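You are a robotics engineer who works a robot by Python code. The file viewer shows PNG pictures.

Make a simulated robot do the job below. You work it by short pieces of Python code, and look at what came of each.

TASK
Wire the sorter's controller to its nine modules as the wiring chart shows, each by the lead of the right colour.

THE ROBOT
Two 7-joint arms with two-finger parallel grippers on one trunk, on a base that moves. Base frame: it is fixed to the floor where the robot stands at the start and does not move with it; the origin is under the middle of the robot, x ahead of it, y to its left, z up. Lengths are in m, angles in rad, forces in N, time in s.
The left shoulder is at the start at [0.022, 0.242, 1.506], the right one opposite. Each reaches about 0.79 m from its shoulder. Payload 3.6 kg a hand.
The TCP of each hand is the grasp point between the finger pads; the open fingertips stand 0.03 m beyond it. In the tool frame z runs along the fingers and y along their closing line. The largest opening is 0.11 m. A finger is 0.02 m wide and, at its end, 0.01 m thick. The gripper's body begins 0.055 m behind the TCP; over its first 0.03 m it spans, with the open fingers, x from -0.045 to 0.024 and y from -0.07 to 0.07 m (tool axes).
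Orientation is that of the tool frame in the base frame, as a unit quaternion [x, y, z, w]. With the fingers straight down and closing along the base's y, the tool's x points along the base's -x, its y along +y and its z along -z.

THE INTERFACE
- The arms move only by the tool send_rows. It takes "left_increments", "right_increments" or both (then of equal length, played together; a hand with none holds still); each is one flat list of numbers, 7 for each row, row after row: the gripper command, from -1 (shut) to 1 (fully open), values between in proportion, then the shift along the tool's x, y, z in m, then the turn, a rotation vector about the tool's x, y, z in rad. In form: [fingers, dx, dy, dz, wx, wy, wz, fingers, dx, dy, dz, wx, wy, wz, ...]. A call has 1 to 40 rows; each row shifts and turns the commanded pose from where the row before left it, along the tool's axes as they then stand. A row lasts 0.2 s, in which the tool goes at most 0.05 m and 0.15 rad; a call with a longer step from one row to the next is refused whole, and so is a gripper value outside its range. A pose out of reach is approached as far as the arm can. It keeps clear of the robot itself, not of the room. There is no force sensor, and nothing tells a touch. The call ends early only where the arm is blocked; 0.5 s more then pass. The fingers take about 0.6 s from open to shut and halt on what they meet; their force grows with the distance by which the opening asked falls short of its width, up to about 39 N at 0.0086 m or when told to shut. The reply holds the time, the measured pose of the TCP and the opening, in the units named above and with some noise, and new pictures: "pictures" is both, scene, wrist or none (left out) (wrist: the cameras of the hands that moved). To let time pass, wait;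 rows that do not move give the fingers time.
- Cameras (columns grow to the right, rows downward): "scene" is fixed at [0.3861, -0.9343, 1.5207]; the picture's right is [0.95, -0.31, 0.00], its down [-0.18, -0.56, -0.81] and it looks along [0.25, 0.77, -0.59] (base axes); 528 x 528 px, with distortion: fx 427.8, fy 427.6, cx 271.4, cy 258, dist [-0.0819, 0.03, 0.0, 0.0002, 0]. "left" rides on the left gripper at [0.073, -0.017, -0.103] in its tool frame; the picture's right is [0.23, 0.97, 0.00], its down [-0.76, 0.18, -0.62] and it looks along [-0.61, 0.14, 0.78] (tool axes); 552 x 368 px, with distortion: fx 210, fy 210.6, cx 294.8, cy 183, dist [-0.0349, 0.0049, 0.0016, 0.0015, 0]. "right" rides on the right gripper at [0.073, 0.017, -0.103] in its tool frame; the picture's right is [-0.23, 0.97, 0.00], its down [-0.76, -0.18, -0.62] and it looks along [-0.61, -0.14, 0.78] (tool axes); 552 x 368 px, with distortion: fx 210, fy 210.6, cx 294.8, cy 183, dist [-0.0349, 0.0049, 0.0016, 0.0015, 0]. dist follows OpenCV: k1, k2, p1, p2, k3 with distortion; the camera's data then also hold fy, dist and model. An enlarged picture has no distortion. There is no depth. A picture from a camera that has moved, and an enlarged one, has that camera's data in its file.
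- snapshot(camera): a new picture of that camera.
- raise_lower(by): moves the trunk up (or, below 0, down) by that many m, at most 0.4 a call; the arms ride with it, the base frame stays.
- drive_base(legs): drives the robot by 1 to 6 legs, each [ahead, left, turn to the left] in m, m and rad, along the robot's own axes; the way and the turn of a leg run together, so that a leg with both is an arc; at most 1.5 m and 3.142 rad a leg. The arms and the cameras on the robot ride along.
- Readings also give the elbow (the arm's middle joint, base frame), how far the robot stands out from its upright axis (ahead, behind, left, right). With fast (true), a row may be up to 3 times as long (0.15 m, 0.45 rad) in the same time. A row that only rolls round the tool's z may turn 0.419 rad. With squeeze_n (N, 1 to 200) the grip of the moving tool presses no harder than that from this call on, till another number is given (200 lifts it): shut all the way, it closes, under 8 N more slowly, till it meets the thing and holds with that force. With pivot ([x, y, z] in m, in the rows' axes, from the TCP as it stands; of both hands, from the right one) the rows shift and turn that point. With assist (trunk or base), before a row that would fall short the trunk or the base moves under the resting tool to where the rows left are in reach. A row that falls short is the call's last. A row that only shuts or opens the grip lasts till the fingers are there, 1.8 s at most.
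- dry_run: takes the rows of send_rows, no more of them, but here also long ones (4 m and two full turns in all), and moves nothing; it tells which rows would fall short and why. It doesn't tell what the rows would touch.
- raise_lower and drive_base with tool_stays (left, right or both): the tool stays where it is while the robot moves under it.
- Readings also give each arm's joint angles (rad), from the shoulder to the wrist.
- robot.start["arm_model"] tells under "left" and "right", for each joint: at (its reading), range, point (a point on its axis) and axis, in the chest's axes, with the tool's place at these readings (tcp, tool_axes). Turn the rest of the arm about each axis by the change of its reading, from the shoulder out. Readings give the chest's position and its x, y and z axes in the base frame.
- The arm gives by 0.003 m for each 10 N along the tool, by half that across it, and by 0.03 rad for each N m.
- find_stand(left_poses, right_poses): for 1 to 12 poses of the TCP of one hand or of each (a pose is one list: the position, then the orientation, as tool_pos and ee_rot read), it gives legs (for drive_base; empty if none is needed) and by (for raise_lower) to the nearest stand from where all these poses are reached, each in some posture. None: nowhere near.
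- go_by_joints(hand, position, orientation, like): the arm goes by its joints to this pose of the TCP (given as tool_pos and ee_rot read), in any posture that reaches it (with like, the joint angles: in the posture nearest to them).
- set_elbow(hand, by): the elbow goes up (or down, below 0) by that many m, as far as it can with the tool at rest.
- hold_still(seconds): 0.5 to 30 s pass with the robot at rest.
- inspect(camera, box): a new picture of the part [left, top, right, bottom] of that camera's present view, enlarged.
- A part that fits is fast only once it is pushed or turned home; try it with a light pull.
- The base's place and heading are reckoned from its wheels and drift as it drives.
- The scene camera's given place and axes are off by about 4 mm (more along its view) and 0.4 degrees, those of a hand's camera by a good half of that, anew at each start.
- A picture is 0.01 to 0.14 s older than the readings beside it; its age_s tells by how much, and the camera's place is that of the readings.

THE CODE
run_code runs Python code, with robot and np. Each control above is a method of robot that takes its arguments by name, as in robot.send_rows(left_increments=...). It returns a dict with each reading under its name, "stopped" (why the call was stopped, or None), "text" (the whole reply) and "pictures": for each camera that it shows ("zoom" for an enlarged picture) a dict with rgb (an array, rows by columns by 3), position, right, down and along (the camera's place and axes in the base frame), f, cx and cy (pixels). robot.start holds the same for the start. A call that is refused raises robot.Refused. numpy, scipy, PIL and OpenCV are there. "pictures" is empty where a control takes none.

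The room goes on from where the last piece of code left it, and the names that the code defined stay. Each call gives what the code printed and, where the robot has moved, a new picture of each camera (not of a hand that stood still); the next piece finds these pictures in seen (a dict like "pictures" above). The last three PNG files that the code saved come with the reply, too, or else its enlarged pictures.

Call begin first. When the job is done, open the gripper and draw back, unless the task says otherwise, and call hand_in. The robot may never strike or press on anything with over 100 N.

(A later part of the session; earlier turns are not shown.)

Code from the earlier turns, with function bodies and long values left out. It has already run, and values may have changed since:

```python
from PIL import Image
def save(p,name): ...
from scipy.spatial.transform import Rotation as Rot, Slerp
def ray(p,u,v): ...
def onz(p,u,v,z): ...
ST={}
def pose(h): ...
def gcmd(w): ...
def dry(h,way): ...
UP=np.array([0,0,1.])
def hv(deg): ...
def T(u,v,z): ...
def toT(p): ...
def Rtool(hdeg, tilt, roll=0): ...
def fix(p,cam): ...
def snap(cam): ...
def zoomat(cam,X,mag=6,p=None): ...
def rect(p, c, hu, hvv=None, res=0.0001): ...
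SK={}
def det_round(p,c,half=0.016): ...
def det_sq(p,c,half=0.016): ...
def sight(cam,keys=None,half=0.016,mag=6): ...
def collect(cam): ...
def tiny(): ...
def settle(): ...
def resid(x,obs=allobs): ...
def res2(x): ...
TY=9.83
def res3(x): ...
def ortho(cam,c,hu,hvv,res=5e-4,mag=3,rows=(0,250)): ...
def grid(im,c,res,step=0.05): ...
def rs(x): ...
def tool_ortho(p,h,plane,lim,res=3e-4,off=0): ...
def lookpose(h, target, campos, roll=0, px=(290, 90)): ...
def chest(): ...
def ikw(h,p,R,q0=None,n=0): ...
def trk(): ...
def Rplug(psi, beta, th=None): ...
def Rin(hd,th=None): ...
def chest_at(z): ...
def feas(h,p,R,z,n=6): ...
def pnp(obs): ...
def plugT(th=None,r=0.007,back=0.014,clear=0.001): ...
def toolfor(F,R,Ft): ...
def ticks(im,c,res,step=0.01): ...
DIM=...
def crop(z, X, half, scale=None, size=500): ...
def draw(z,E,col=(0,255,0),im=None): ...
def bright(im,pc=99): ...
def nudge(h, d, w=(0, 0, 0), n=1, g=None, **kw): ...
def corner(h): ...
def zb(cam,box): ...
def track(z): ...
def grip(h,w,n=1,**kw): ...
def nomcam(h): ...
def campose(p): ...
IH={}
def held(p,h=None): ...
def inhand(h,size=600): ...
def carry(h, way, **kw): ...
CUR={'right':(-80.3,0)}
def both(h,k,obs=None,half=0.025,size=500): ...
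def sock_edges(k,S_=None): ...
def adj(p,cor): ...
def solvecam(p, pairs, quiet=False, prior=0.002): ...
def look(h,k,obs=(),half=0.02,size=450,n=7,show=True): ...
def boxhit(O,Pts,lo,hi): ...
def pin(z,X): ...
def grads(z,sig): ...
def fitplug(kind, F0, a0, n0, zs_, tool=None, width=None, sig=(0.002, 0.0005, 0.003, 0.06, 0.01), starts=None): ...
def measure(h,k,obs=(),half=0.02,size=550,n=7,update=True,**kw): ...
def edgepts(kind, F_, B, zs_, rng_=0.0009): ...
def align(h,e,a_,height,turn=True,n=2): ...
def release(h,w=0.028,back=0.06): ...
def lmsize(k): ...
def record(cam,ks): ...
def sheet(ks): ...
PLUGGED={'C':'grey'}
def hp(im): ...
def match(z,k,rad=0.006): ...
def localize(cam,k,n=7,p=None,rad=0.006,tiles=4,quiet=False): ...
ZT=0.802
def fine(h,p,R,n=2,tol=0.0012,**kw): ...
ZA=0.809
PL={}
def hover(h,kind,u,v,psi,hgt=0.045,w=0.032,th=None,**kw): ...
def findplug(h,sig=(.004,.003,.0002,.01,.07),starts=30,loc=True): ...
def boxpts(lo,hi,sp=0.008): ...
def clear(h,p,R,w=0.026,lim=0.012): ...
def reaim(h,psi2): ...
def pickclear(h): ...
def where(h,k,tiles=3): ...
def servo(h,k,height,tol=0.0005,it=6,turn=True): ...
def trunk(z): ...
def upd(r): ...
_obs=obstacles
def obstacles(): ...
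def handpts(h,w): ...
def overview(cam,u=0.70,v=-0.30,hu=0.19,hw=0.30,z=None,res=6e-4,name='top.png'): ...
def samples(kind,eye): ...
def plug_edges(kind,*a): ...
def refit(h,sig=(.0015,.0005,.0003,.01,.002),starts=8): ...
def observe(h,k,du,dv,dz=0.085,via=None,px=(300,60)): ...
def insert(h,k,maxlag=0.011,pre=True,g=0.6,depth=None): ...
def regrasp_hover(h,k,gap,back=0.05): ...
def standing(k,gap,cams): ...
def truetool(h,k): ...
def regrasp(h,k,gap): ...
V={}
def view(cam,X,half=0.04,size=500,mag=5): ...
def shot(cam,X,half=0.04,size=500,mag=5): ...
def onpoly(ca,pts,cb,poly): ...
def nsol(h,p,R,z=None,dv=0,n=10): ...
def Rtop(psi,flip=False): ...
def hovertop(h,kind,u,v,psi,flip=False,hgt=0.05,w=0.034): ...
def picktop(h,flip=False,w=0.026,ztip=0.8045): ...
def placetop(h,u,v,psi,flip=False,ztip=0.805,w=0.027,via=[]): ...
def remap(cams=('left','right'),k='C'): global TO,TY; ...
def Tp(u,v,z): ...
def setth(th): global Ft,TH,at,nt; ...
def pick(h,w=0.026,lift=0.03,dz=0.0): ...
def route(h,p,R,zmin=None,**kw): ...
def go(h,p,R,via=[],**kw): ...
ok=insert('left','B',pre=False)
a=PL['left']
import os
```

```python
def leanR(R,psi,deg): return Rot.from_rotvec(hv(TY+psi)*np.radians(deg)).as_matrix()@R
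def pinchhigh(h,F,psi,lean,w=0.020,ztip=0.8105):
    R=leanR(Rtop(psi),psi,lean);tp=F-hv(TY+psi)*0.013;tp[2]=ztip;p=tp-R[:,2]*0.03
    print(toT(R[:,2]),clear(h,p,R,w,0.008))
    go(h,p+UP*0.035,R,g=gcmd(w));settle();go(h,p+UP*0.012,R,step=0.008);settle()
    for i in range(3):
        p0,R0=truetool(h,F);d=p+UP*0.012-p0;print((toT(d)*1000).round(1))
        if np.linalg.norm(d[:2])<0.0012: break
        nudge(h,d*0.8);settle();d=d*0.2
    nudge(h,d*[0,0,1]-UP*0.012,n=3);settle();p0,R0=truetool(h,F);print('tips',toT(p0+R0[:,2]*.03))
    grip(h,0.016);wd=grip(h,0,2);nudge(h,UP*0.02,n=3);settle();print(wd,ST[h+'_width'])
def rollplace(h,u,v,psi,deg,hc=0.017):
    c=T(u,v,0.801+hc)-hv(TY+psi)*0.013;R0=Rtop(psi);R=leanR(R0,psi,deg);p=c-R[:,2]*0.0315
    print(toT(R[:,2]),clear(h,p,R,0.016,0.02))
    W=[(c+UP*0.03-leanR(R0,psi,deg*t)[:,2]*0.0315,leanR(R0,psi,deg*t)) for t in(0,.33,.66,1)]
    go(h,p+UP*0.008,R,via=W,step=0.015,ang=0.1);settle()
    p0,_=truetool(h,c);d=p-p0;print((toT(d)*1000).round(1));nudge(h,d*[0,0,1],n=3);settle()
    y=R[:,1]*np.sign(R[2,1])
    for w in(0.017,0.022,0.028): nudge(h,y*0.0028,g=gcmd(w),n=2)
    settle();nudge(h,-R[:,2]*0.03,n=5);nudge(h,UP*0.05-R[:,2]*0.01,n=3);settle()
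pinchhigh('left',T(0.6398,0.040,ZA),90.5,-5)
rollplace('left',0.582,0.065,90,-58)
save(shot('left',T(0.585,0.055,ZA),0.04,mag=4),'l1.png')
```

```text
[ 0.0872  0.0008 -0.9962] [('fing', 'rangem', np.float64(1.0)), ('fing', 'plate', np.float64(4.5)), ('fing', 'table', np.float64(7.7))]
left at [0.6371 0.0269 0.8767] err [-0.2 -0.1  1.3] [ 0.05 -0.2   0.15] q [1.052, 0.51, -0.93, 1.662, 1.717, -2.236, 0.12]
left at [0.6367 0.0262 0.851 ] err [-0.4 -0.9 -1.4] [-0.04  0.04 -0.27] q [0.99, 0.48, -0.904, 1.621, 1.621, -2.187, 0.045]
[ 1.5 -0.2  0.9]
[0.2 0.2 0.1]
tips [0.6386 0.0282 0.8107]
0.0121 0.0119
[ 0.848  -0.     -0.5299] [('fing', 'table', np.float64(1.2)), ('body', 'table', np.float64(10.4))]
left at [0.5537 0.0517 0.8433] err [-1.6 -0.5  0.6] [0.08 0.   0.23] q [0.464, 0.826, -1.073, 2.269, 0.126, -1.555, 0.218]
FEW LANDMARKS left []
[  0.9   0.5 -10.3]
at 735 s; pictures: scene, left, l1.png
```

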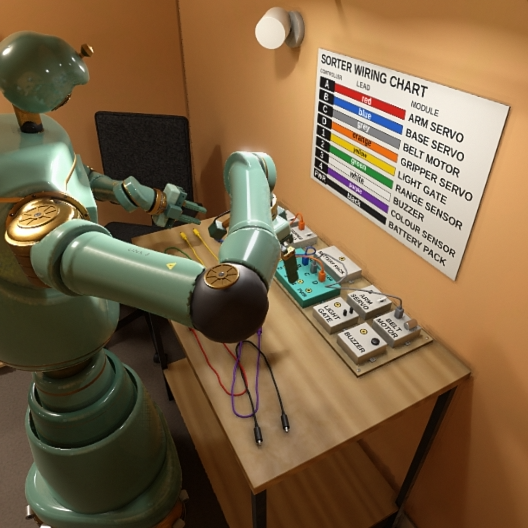

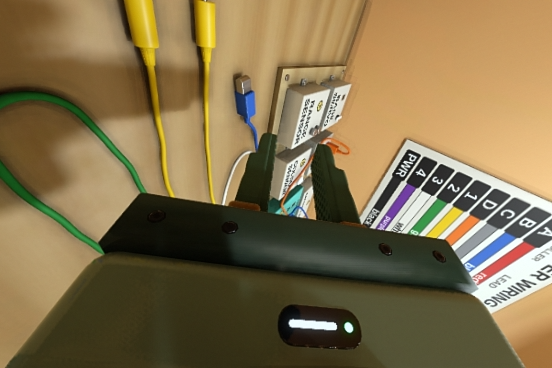

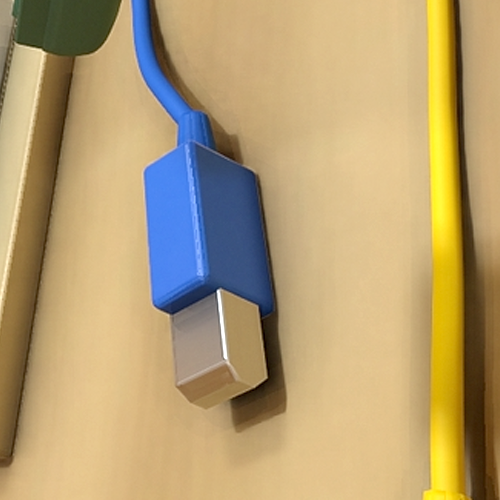

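```python
ps=adj(snap('scene'),localize('scene','belt'))
def onu(p,uv,u):
    o,d=ray(p,*uv);n=hv(TY);return toT(o+d*(u-o@n)/(d@n))
print('chart lower left',onu(ps,(311.5,177),0.8833),'upper left',onu(ps,(318,48),0.8833))
F=onz(V['left'],212,305,ZA);print(toT(F))
trunk(1.15)
hover('left','sq',*toT(F)[:2],90);print(pickclear('left'))
```

```text
loc scene 23 shift [-0.3  0.1 -1.1] turn [ 0.02 -0.08  0.04] px 0.1
chart lower left [ 0.8833 -0.0039  0.9717] upper left [0.8833 0.0024 1.3291]
[0.5927 0.0629 0.809 ]
chest [ 0.1653 -0.1344  1.1722]
NOT MOVED
   short: row 1, 2, 6, 7, 8, 9, 10 (row 1: joint 4 at its end (1 is at the shoulder); short by 0.051 m and 0.0 rad; another posture 
   short: row 1, 2, 3, 8, 9, 10, 11 (row 1: joint 4 at its end (1 is at the shoulder); short by 0.051 m and 0.0 rad; another posture
   short: row 1, 2, 3, 4, 5, 6, 17, 18, 19, 20, 21, 22, 23, 24, 25, 26, 27, 28, 29, 30 (row 1: joint 4 at its end (1 is at the shoul
   short: row 1, 2, 3, 4, 5, 6, 7, 8, 9, 10, 11, 19, 20, 21, 22, 23, 24, 25, 26, 27, 28, 29, 30 (row 1: joint 4 at its end (1 is at 
   short: row 1, 2, 7, 8, 9, 10 (row 1: joint 4 at its end (1 is at the shoulder); short by 0.051 m and 0.0 rad; another posture of 
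   short: row 1, 2, 3, 9, 10, 11 (row 1: joint 4 at its end (1 is at the shoulder); short by 0.051 m and 0.0 rad; another posture of
   short: row 1, 2, 3, 4, 5, 17, 18, 19, 20, 21, 22, 23, 24, 25, 26, 27, 28, 29, 30 (row 1: joint 4 at its end (1 is at the shoulder
   short: row 1, 2, 3, 4, 5, 6, 7, 8, 9, 19, 20, 21, 22, 23, 24, 25, 26, 27, 28, 29, 30 (row 1: joint 4 at its end (1 is at the shou
[('fing', 'table', np.float64(1.7))]
at 736 s; pictures: scene, 2673_zoom.png, 2674_zoom.png, 2675_zoom.png
```

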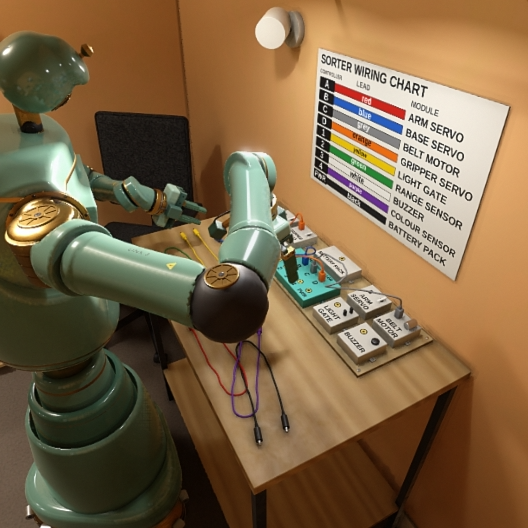

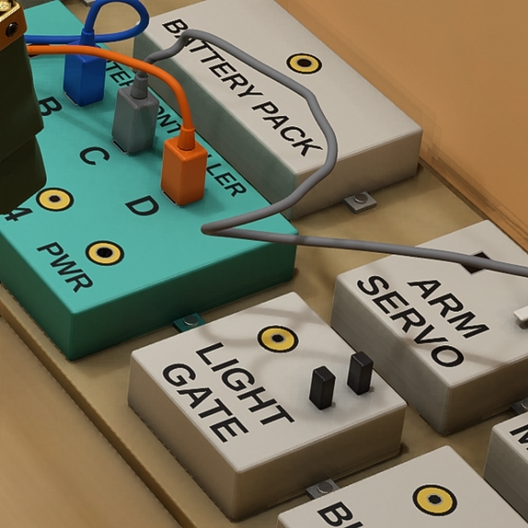

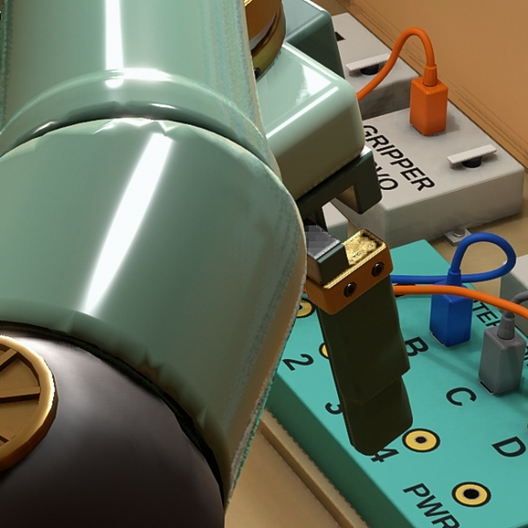

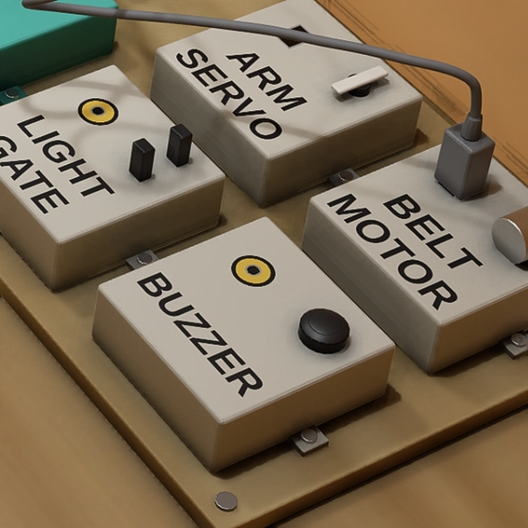

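```python
go('left',T(0.59,0.05,0.94),Rtop(90),via=[(T(0.57,0.05,0.93),leanR(Rtop(90),90,-35))])
hover('left','sq',*toT(F)[:2],90);print(pickclear('left'))
```

```text
left at [0.5913 0.0497 0.9412] err [ 1.3 -0.1  1.2] [-0.07 -0.09 -0.17] q [1.189, 0.658, -0.965, 1.866, 2.166, -2.459, 0.415]
left at [0.5918 0.0296 0.8698] err [-0.9  0.2 -2.9] [0.35 0.05 0.34] q [1.731, 0.045, -2.225, 1.375, 2.391, -2.388, 0.684]
  fit 0.504 [ 0.26  0.71 -0.1 ] [-0.2 14.1]
  fit 0.504 [ 0.27  0.71 -0.11] [-0.2 14.1]
  fit 0.504 [ 0.25  0.72 -0.09] [-0.3 14.1]
plug [0.5919 0.0632 0.8089] 104.1
[('body', 'rangem', np.float64(0.7)), ('fing', 'table', np.float64(1.7))]
at 743 s; pictures: scene, left, plug.png
```

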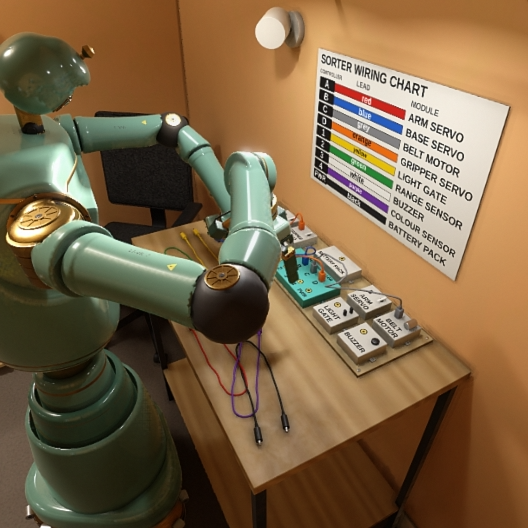

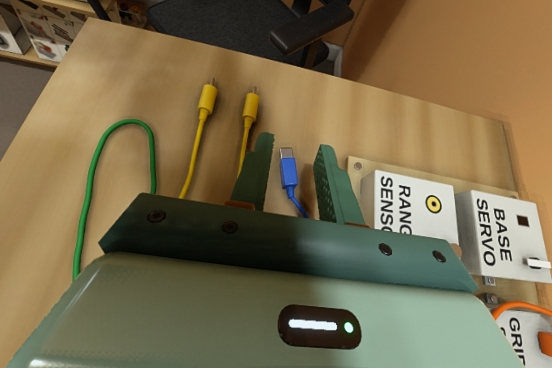

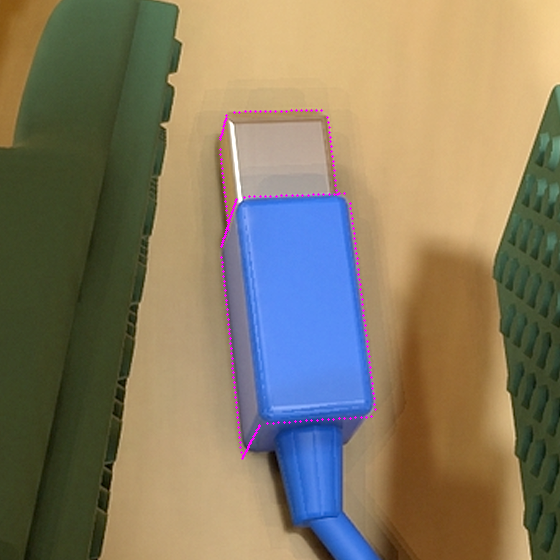

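```python
reaim('left',91);print(pickclear('left'))
pick('left',w=0.029)
carry('left',[(T(0.60,0.05,0.92),90,20),(T(0.66,0.05,0.97),90,90)],step=0.02,ang=0.1)
trunk(1.02)
def wallpose(h,k,hd,height,lean=2.2,yaw=1.5):
    kind,Ft_,at_,nt_=IH[h];R=Rin(hd);a=R@at_
    R=Rot.from_rotvec(np.cross(a,-UP)).as_matrix()@R
    R=Rot.from_rotvec(-hv(TY+90)*np.radians(lean)).as_matrix()@Rot.from_rotvec(-UP*np.sign(hd)*np.radians(yaw)).as_matrix()@R
    return SK[k]+UP*height-R@(Ft_+at_*DIM[kind]['l']),R
for hh in(0.03,0.008,-0.013):
    p_,R_=wallpose('left','base',-90,hh);print(hh,clear('left',p_,R_,0.012,0.02))
print(dry('left',[wallpose('left','base',-90,0.06),wallpose('left','base',-90,-0.02)]),ikw('left',p_,R_))
```

```text
[('fing', 'table', np.float64(1.7)), ('body', 'colourm', np.float64(10.2))]
left at [0.5951 0.0288 0.846 ] err [-0.6 -1.3  0.3] [-0.07 -0.14 -0.19] q [1.665, 0.038, -2.213, 1.302, 2.328, -2.367, 0.651]
corner z 0.8037 off [-0.1  4.   0. ]
corner z 0.8022 [ 0.3  0.1 -0.2]
width 0.0119 0.0119
  fit 0.555 [ 3.26 -0.62  0.18] [-0.4  0.1]
  fit 0.552 [ 3.19 -0.6   0.33] [-0.4  0.1]
  fit 0.550 [ 3.29 -0.58  0.19] [-0. -0.]
in hand a,y,n [18.   0.6  7. ]
left at [0.6595 0.0688 1.0054] err [ 0.1  0.5 -1.5] [-0.08 -0.19  0.09] q [1.435, 0.864, -1.145, 1.525, 2.36, -1.658, -0.447]
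chest [ 0.2276 -0.1364  1.0188]
0.03 [('body', 'chart', np.float64(3.0)), ('body', 'wall', np.float64(8.0))]
0.008 [('body', 'chart', np.float64(3.9)), ('body', 'wall', np.float64(8.0))]
-0.013 [('body', 'chart', np.float64(5.2)), ('fing', 'basem', np.float64(7.5)), ('body', 'wall', np.float64(8.0))]
every row is in reach (array([ 1.7225,  0.5331, -1.0456,  0.9471,  2.3148, -1.8619, -0.5627]), True)
at 760 s; pictures: scene, left, held.png
```

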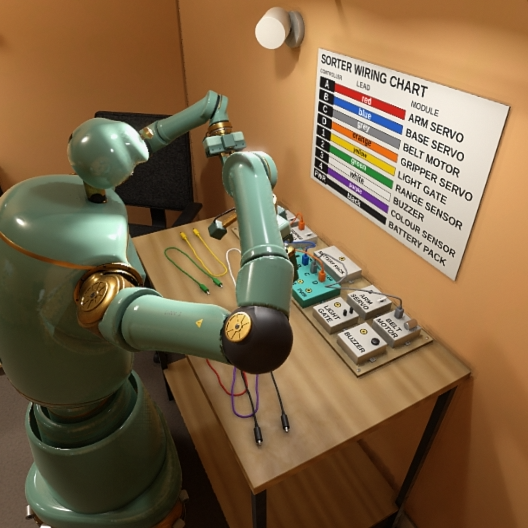

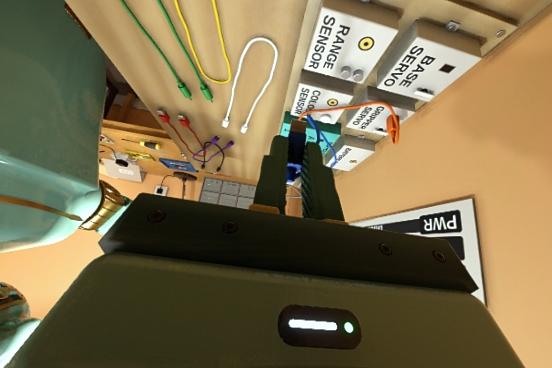

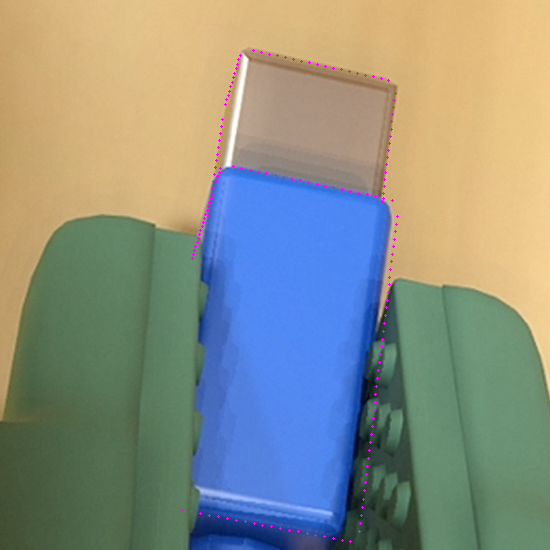

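```python
_obs2=_obs
def obstacles():
    B=_obs2();B['chart']=([.8815,-.562,.969],[.9,.003,1.5]);B['wall']=([.884,-2,0],[2,2,2]);return B
p1,R1=wallpose('left','base',-90,0.09);p2,R2=wallpose('left','base',-90,0.025)
go('left',p2+T(-0.006,0,0),R2,via=[(p1+T(-0.03,0,0),R1)],step=0.015);settle()
observe('right','base',-0.24,-0.20,0.13)
e,a_,n_=measure('left','base',['right'],sig=(.0015,.0005,.0015,.04,.003),starts=6)
```

```text
left at [0.8111 0.0571 0.9102] err [-0.4 -0.9 -2.4] [-0.13 -0.03 -0.08] q [1.787, 0.552, -1.058, 0.979, 2.381, -1.923, -0.482]
right at [ 0.6861 -0.0933  0.981 ] err [-1.1 -1.3 -1. ] [-0.22 -0.15  0.11] q [1.792, 0.382, -1.223, 2.028, 1.173, -1.419, 1.332]
  loc left 16 shift [-1.7  1.3 -1.3] turn [-0.11  0.03  0.16] px 0.39
  loc right 6 shift [0.5 1.  1.6] turn [-0.09 -0.   -0.03] px 0.19
  fit 0.568 [-0.12  0.48 -0.02] [ 1.1 -0.3]
  fit 0.561 [-0.11  0.45 -0.01] [ 1.4 -0.2]
  fit 0.554 [-0.03  0.42 -0.02] [ 1.6 -0.1]
tip - socket [-7.14  2.11 24.11] axis [ 0.042  0.017 -0.999] | in hand a,n from corner 17.9 7.0 pitch 0.7
at 768 s; pictures: scene, right, left, both.png
```

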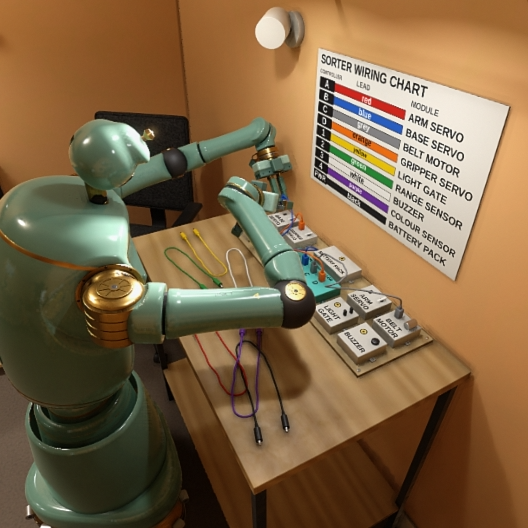

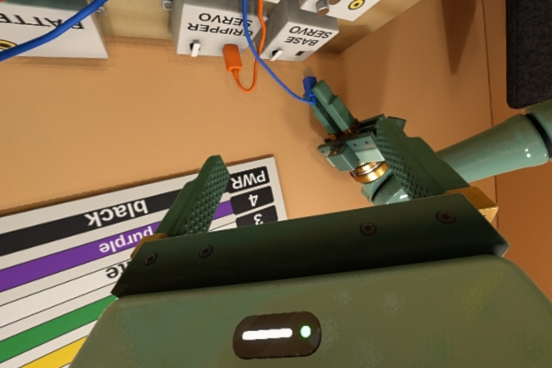

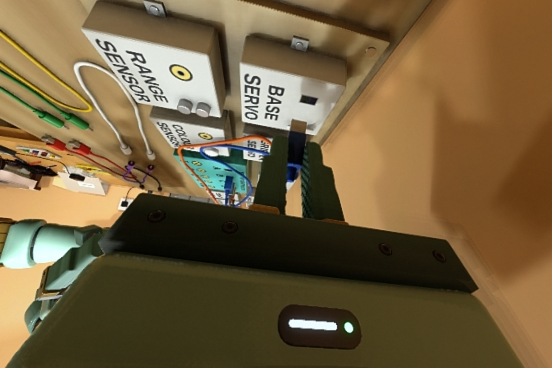

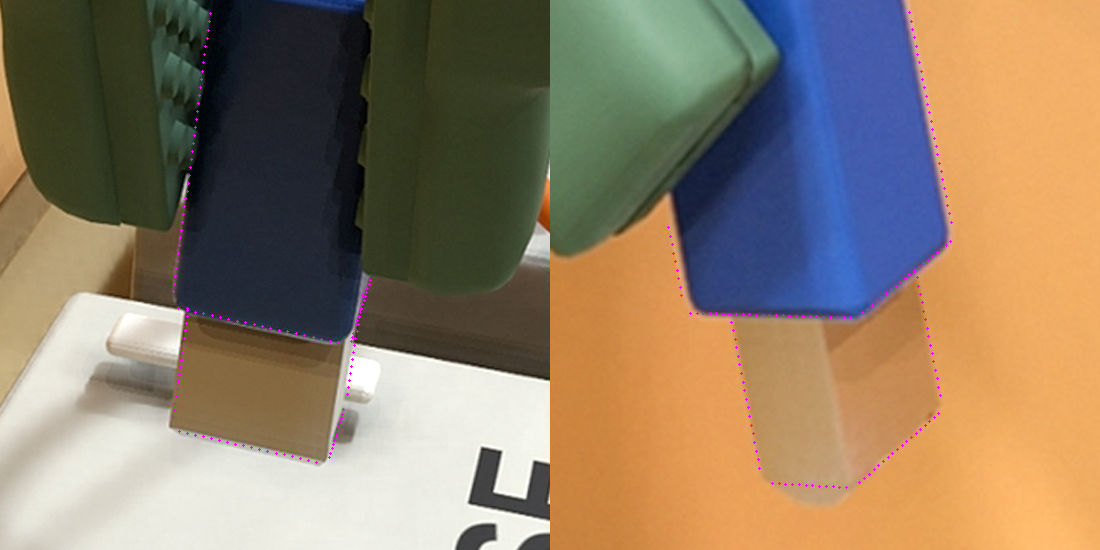

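```python
def align2(h,k,height,lean_u=0.0):
    e,a_,n_=where(h,k);tgt=-UP+hv(TY)*lean_u;w=np.cross(a_,tgt/np.linalg.norm(tgt))
    kind,Ft_,at_,nt_=IH[h];rt=pose(h)[1]@(Ft_+at_*DIM[kind]['l'])
    nudge(h,-e*[1,1,0]-np.cross(w,rt),w,n=2);nudge(h,UP*(height-e[2]),n=max(2,int(abs(e[2]-height)/0.006)));settle()
    e,a_,n_=where(h,k);print('aligned',(toT(e)*1000).round(1),toT(a_).round(3),toT(n_).round(3))
align2('left','base',0.008,0.035)
ok=insert('left','base',pre=False);print(ok)
e,a_,n_=look('left','base',['right'])
```

```text
aligned [ 1.1 -0.3  7.8] [ 0.033  0.004 -0.999] [-0.028  1.     0.003]
[(0.0, [-0.1, 0.2, 5.5]), (0.0, [0.0, -0.4, 1.9]), (0.0, [-0.6, 0.7, -1.5]), (0.9, [0.1, 0.7, -3.6]), (1.5, [0.1, 0.7, -6.9]), (4.2, [0.3, 0.6, -8.3]), (4.2, [0.2, 0.7, -12.3]), (5.3, [0.2, 0.6, -13.1]), (7.2, [0.2, 0.5, -13.3])]
lag 7.2 deepest -13.28 under a light pull [  0.17   0.68 -13.29]
True
  loc left 15 shift [-2.   1.6 -0.7] turn [-0.16  0.    0.1 ] px 0.15
tip - socket [  0.17   0.62 -13.25] axis [ 0.032  0.006 -0.999] n [-0.028  1.     0.005]
  loc right 5 shift [0.3 0.9 1.5] turn [-0.07 -0.04 -0.02] px 0.17
at 783 s; pictures: scene, left, both.png
```

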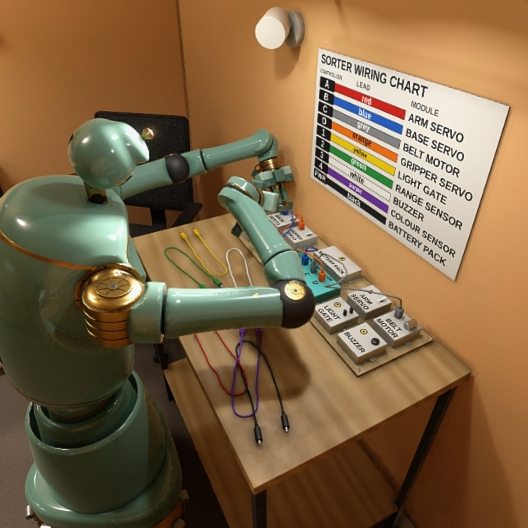

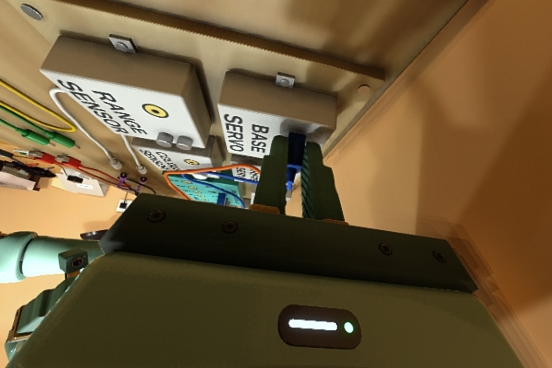

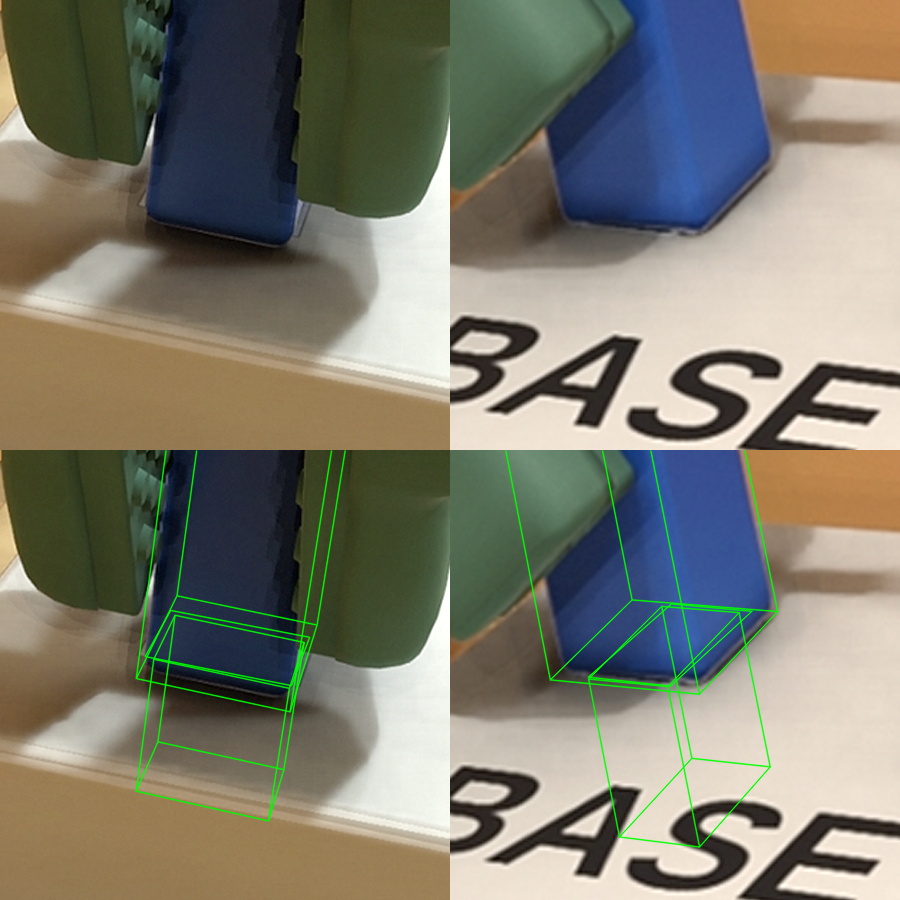

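```python
def release(h,w=0.028,back=0.06,bias=None):
    grip(h,w,2);R=pose(h)[1];b=np.zeros(3) if bias is None else bias
    for d,bb in[(0.008,b),(0.017,b*0),(back-0.025,b*3)]:
        r=nudge(h,-R[:,2]*d+bb,n=max(2,int(d/0.006)))
        if r['stopped']: raise RuntimeError('retreat stopped')
    settle()
release('left',0.027,0.05,bias=T(-0.003,0,0));PLUGGED['base']='blue'
nudge('left',T(-0.06,0,0.05),n=5)
route('right',T(0.58,-0.30,1.04),Rtool(10,15),g=1)
route('left',T(0.62,0.0,1.05),Rtool(0,15),g=1)
trunk(1.18)
overview('left',u=0.75,v=-0.12,hu=0.14,hw=0.24,res=6e-4)
def shift(dv,du=0.0):
    hd=ST['robot x, y, heading'][2];d=T(du,dv,0)
    r=upd(robot.drive_base(legs=[[float(d[0]*np.cos(hd)+d[1]*np.sin(hd)),float(-d[0]*np.sin(hd)+d[1]*np.cos(hd)),0]]));print(r['stopped'],r['robot x, y, heading'],toT(chest()[0]));settle()
    for cam in('left','right'): localize(cam,'C',rad=0.014)
shift(-0.10)
route('right',T(0.46,-0.43,1.0),Rtool(0,-5),g=1)
overview('right',u=0.48,v=-0.43,hu=0.13,hw=0.22,z=ZA-0.004,res=4e-4,name='top2.png')
```

```text
right at [ 0.5784 -0.2986  1.0389] err [-1.8  1.1 -1.1] [0.04 0.08 0.03] q [2.44, 0.745, -1.45, 2.04, 2.616, -2.093, 1.857]
left at [0.6192 0.0012 1.0503] err [-1.   1.1  0.3] [0.03 0.35 0.25] q [2.615, 0.635, -1.696, 1.869, 2.597, -1.97, 1.888]
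chest [ 0.1639 -0.1344  1.178 ]
None [0.146, -0.2106, 0.148] [ 0.1615 -0.2322  1.1782]
  loc left 37 shift [-0.7  1.1 -0.6] turn [ 0.12 -0.08  0.09] px 0.23
  loc right 32 shift [-1.2  0.   0.3] turn [ 0.04 -0.14  0.08] px 0.16
right at [ 0.4585 -0.4281  0.998 ] err [-1.8  1.7 -2. ] [-0.12 -0.18  0.28] q [1.878, 0.89, -1.695, 2.292, 2.304, -1.845, 1.944]
at 805 s; pictures: scene, right, left, top.png, top2.png
```

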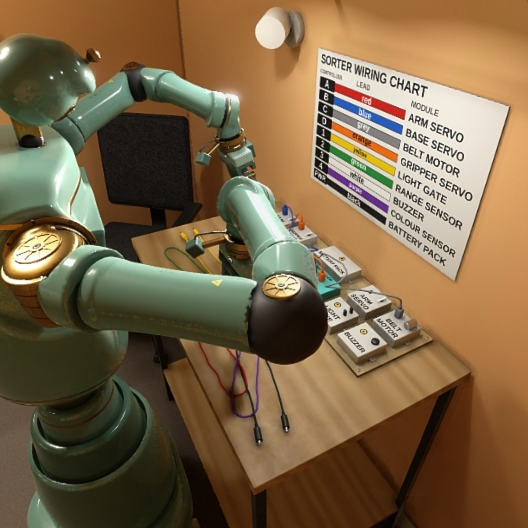

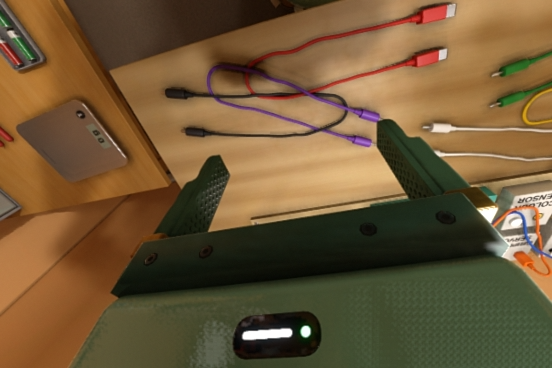

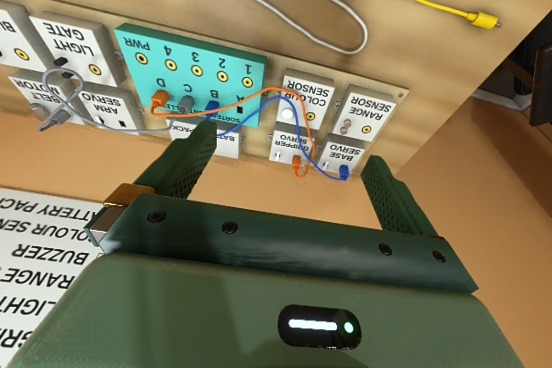

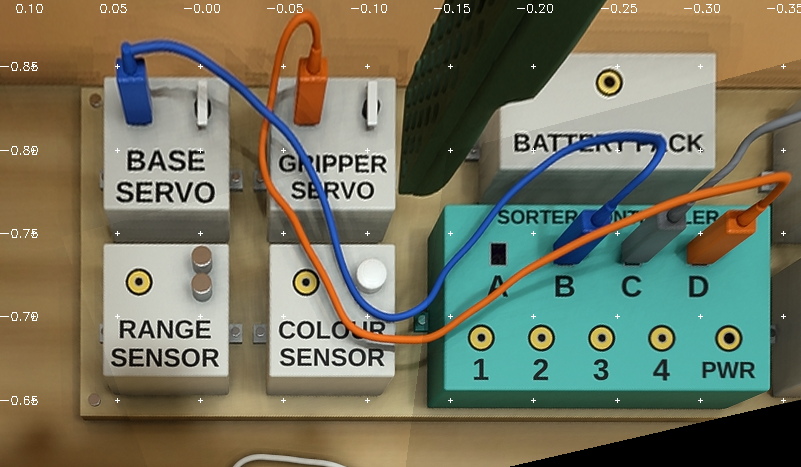

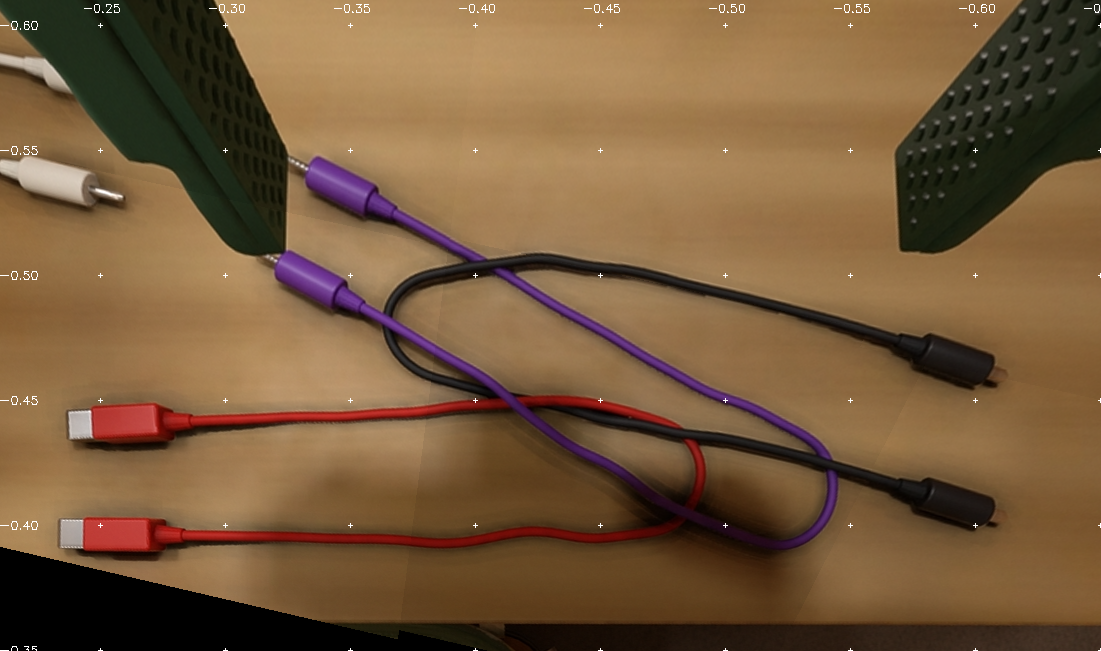

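```python
route('left',T(0.56,0.02,1.04),Rtool(0,15),g=1)
DIM['bar']=dict(L=.026,D=.014,l=.011,d=.0055)
hover('right','bar',0.462,-0.605,-106);print(pickclear('right'))
```

```text
left at [0.5603 0.0207 1.0387] err [ 0.1  0.7 -1.3] [ 0.   -0.11 -0.11] q [2.096, 1.08, -1.831, 2.197, 2.025, -1.695, 1.653]
right at [ 0.4689 -0.5763  0.8744] err [-1.7 -4.   1.7] [-0.16 -0.02 -0.21] q [1.733, 0.613, -2.267, 1.918, 2.295, -2.414, 0.99]
  fit 0.470 [-3.35 -0.43  0.02] [ 1.  -3.2]
  fit 0.470 [-3.44 -0.44  0.04] [ 0.6 -3.2]
  fit 0.469 [-3.31 -0.43 -0.07] [ 1.3 -3.2]
plug [ 0.4625 -0.6017  0.809 ] -109.2
[('fing', 'table', np.float64(1.7))]
at 813 s; pictures: scene, right, left, plug.png
```

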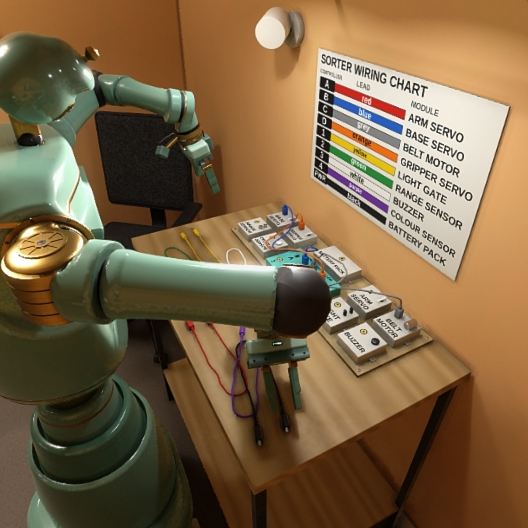

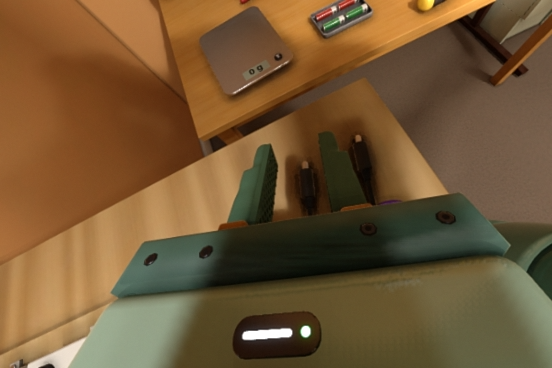

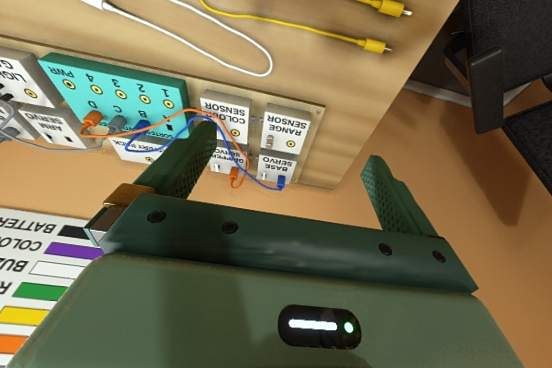

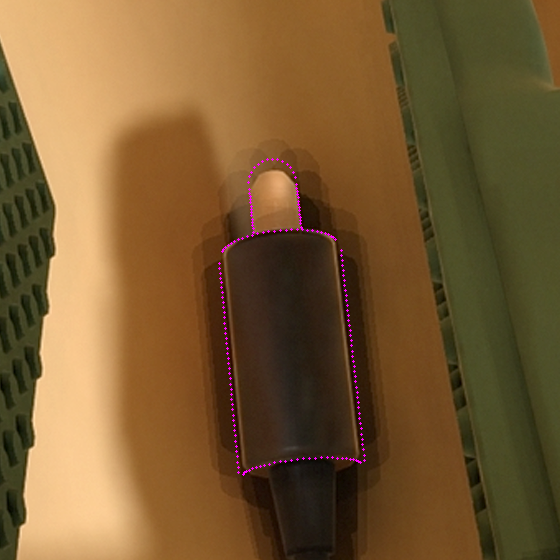

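```python
DIM['bar']=dict(L=.026,D=.0134,l=.010,d=.0055);DIM['jack']=dict(L=.026,D=.0134,l=.012,d=.0035)
def rounds(on=True):
    global ZA,ZT
    ZA,ZT=(0.8078,0.8011) if on else (0.809,0.802)
    for h in PL: PL[h][1][2]=ZA
rounds();findplug('right',sig=(.001,.001,.0002,.01,.02),starts=5)
pick('right')
psi=CUR['right'][0]
carry('right',[(T(0.50,-0.57,0.89),psi,20),(T(0.58,-0.46,0.93),-150,65),(T(0.66,-0.36,0.95),-180,90)],step=0.02,ang=0.1)
route('left',T(0.50,-0.16,1.0),Rtool(-90,10),g=1)
c=T(0.48,-0.42,0.805);save(grid(ortho('left',c,0.14,0.23,5e-4,mag=4),c,5e-4),'top.png')
```

```text
fit 0.671 [ 0.1   0.1  -0.03] [0.1 0.1]
  fit 0.639 [ 0.61  0.14 -0.1 ] [0.1 0.2]
  fit 0.639 [ 0.64  0.15 -0.11] [0.3 0.2]
plug [ 0.4626 -0.6018  0.8078] -109.2
right at [ 0.4739 -0.5693  0.8412] err [ 0.1  0.8 -3.3] [0.16 0.02 0.08] q [1.623, 0.588, -2.21, 1.805, 2.26, -2.402, 0.979]
FEW LANDMARKS right []
corner z 0.801 off [ 1.6 -0.7  0. ]
width 0.0117 0.0117
  fit 0.704 [-0.3  -0.2   0.05] [ 0. -0.]
  fit 0.704 [-0.1  -0.19 -0.23] [-0.3  0. ]
  fit 0.702 [-0.19 -0.2  -0.07] [0. 0.]
in hand a,y,n [14.5  0.2  6.8]
right at [ 0.6409 -0.3608  0.9855] err [-0.4 -0.7  2.2] [ 0.04  0.1  -0.08] q [1.682, 0.614, -1.627, 1.997, 1.408, -1.682, 1.944]
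left at [ 0.4967 -0.1609  1.0019] err [-3.1 -1.4  1.9] [-0.27  0.18 -0.08] q [1.789, 0.616, -1.592, 2.142, 2.124, -1.649, 0.471]
at 832 s; pictures: scene, right, left, plug.png, held.png, top.png
```

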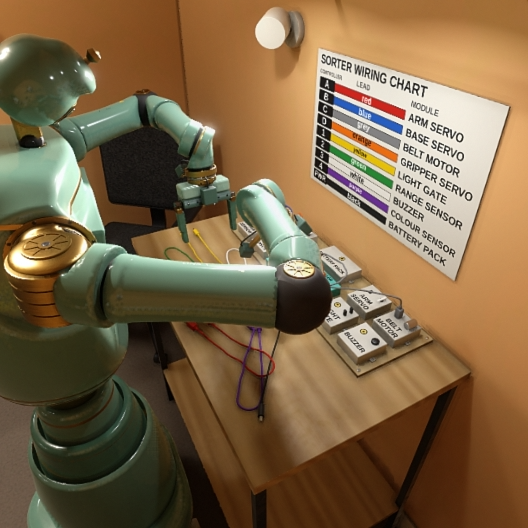

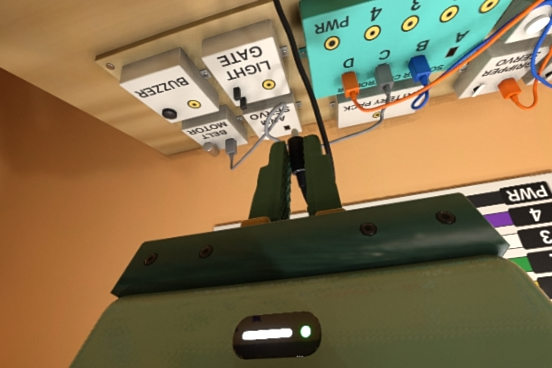

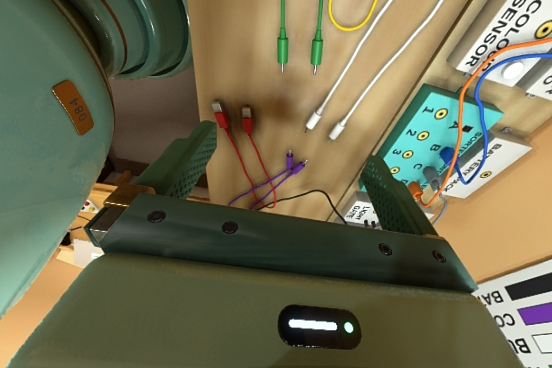

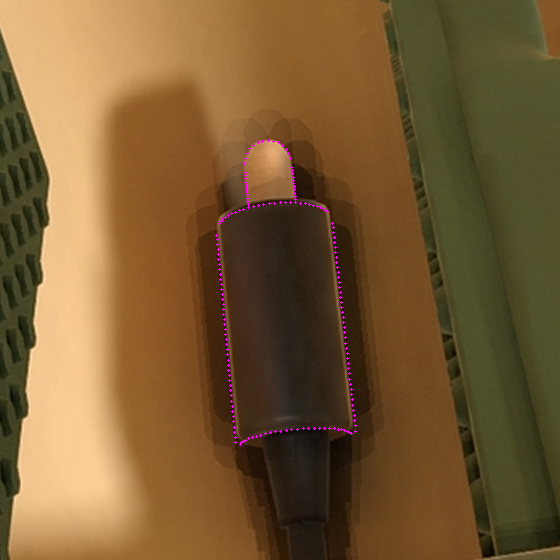

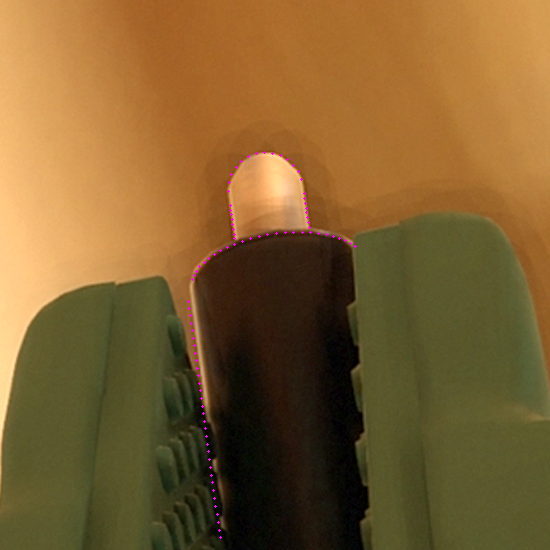

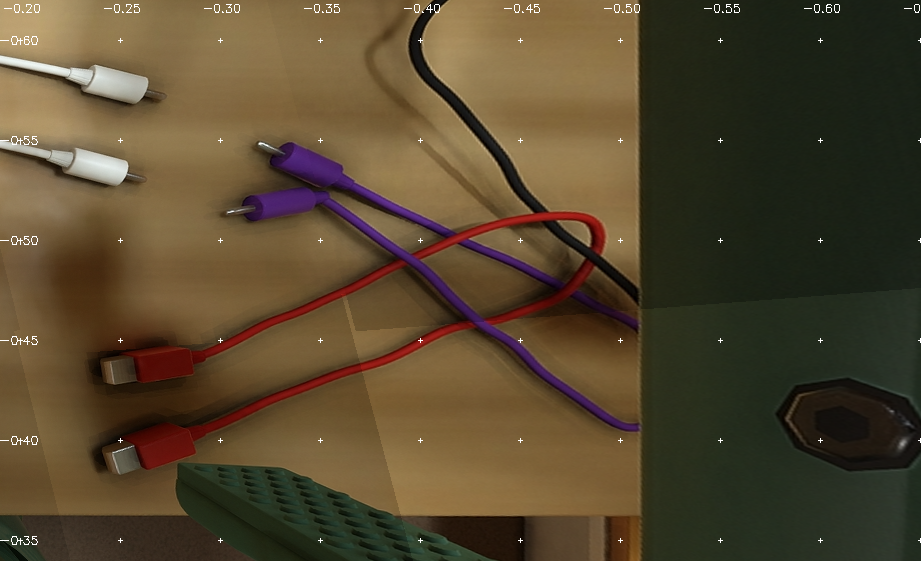

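```python
route('left',T(0.50,-0.20,1.03),Rtool(-90,30),g=1)
trunk(1.10)
carry('right',[(T(0.76,-0.29,0.97),-180,90),(SK['batt']+T(-0.01,-0.005,0.10),-180,90)],step=0.012)
c=T(0.55,-0.42,0.805);save(grid(ortho('left',c,0.19,0.21,5e-4,mag=4),c,5e-4),'top.png')
```

```text
left at [ 0.5042 -0.1997  1.0293] err [ 4.1  1.  -0.7] [ 0.46  0.05 -0.08] q [1.644, 0.679, -1.408, 2.155, 2.016, -1.4, 0.316]
chest [ 0.1901 -0.2334  1.1019]
right at [ 0.8135 -0.2468  0.9701] err [ 1.7 -0.2 -0.7] [ 0.05 -0.05 -0.07] q [1.808, 0.04, -1.461, 1.031, 1.473, -1.578, 1.475]
at 840 s; pictures: scene, right, left, top.png
```

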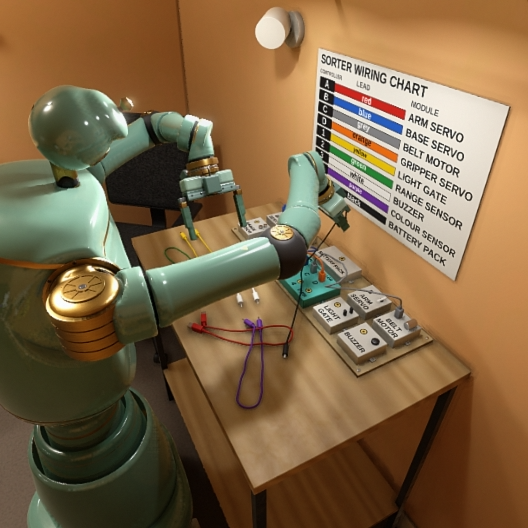

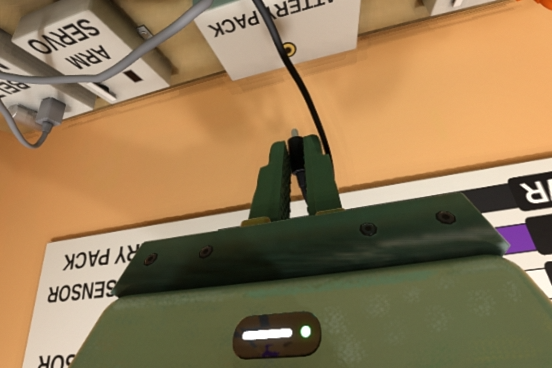

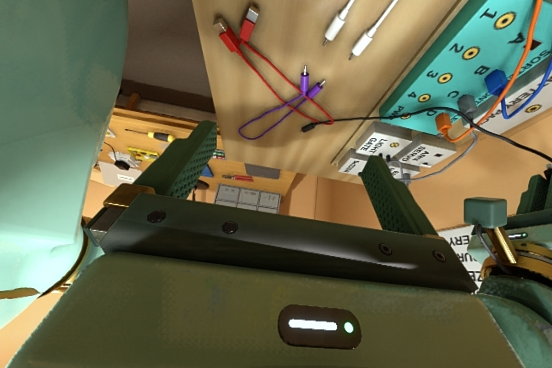

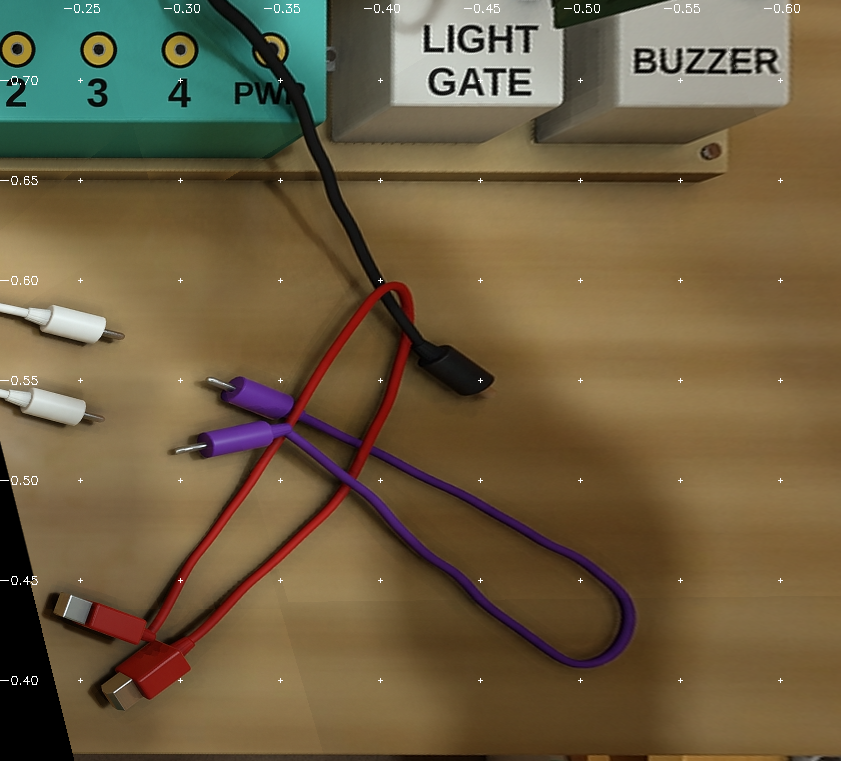

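```python
print(clear('right',toolfor(SK['batt'],Rin(0),IH['right'][1]),Rin(0),0.013,0.04))
carry('right',[(SK['batt']+UP*0.04,-180,90)],step=0.012)
observe('left','batt',-0.16,0.27,0.15)
e,a_,n_=measure('right','batt',['left'],sig=(.0015,.0005,.0015,.04,.003),starts=6)
```

```text
[('fing', 'battm', np.float64(4.4)), ('fing', 'plate', np.float64(33.9)), ('body', 'reliefC', np.float64(36.8)), ('body', 'reliefD', np.float64(36.8)), ('body', 'reliefB', np.float64(36.9)), ('fing', 'wall', np.float64(38.1))]
right at [ 0.8201 -0.2432  0.9107] err [-1.4 -2.1 -0.1] [ 0.05 -0.05 -0.07] q [1.707, 0.003, -1.494, 0.955, 1.354, -1.45, 1.433]
left at [ 0.7534 -0.0752  0.9958] err [-1.4 -1.4 -0.4] [-0.22 -0.06 -0.24] q [1.443, 0.833, -1.038, 1.557, 2.096, -1.049, -0.253]
  loc right 5 shift [-0.5  0.1 -0.1] turn [-0.06  0.06  0.02] px 1.22
  loc left 16 shift [-0.1 -0.3 -0.1] turn [-0.15 -0.03  0.16] px 0.34
  fit 0.569 [-0.   -0.35  0.21] [0.7 0.2]
  fit 0.567 [ 0.02 -0.34  0.18] [1.1 0.2]
  fit 0.565 [ 0.14  0.02 -0.02] [0.2 0. ]
tip - socket [-0.62  0.79 30.24] axis [-0.019 -0.012 -1.   ] | in hand a,n from corner 14.5 7.0 pitch 0.7
at 846 s; pictures: scene, right, left, both.png
```

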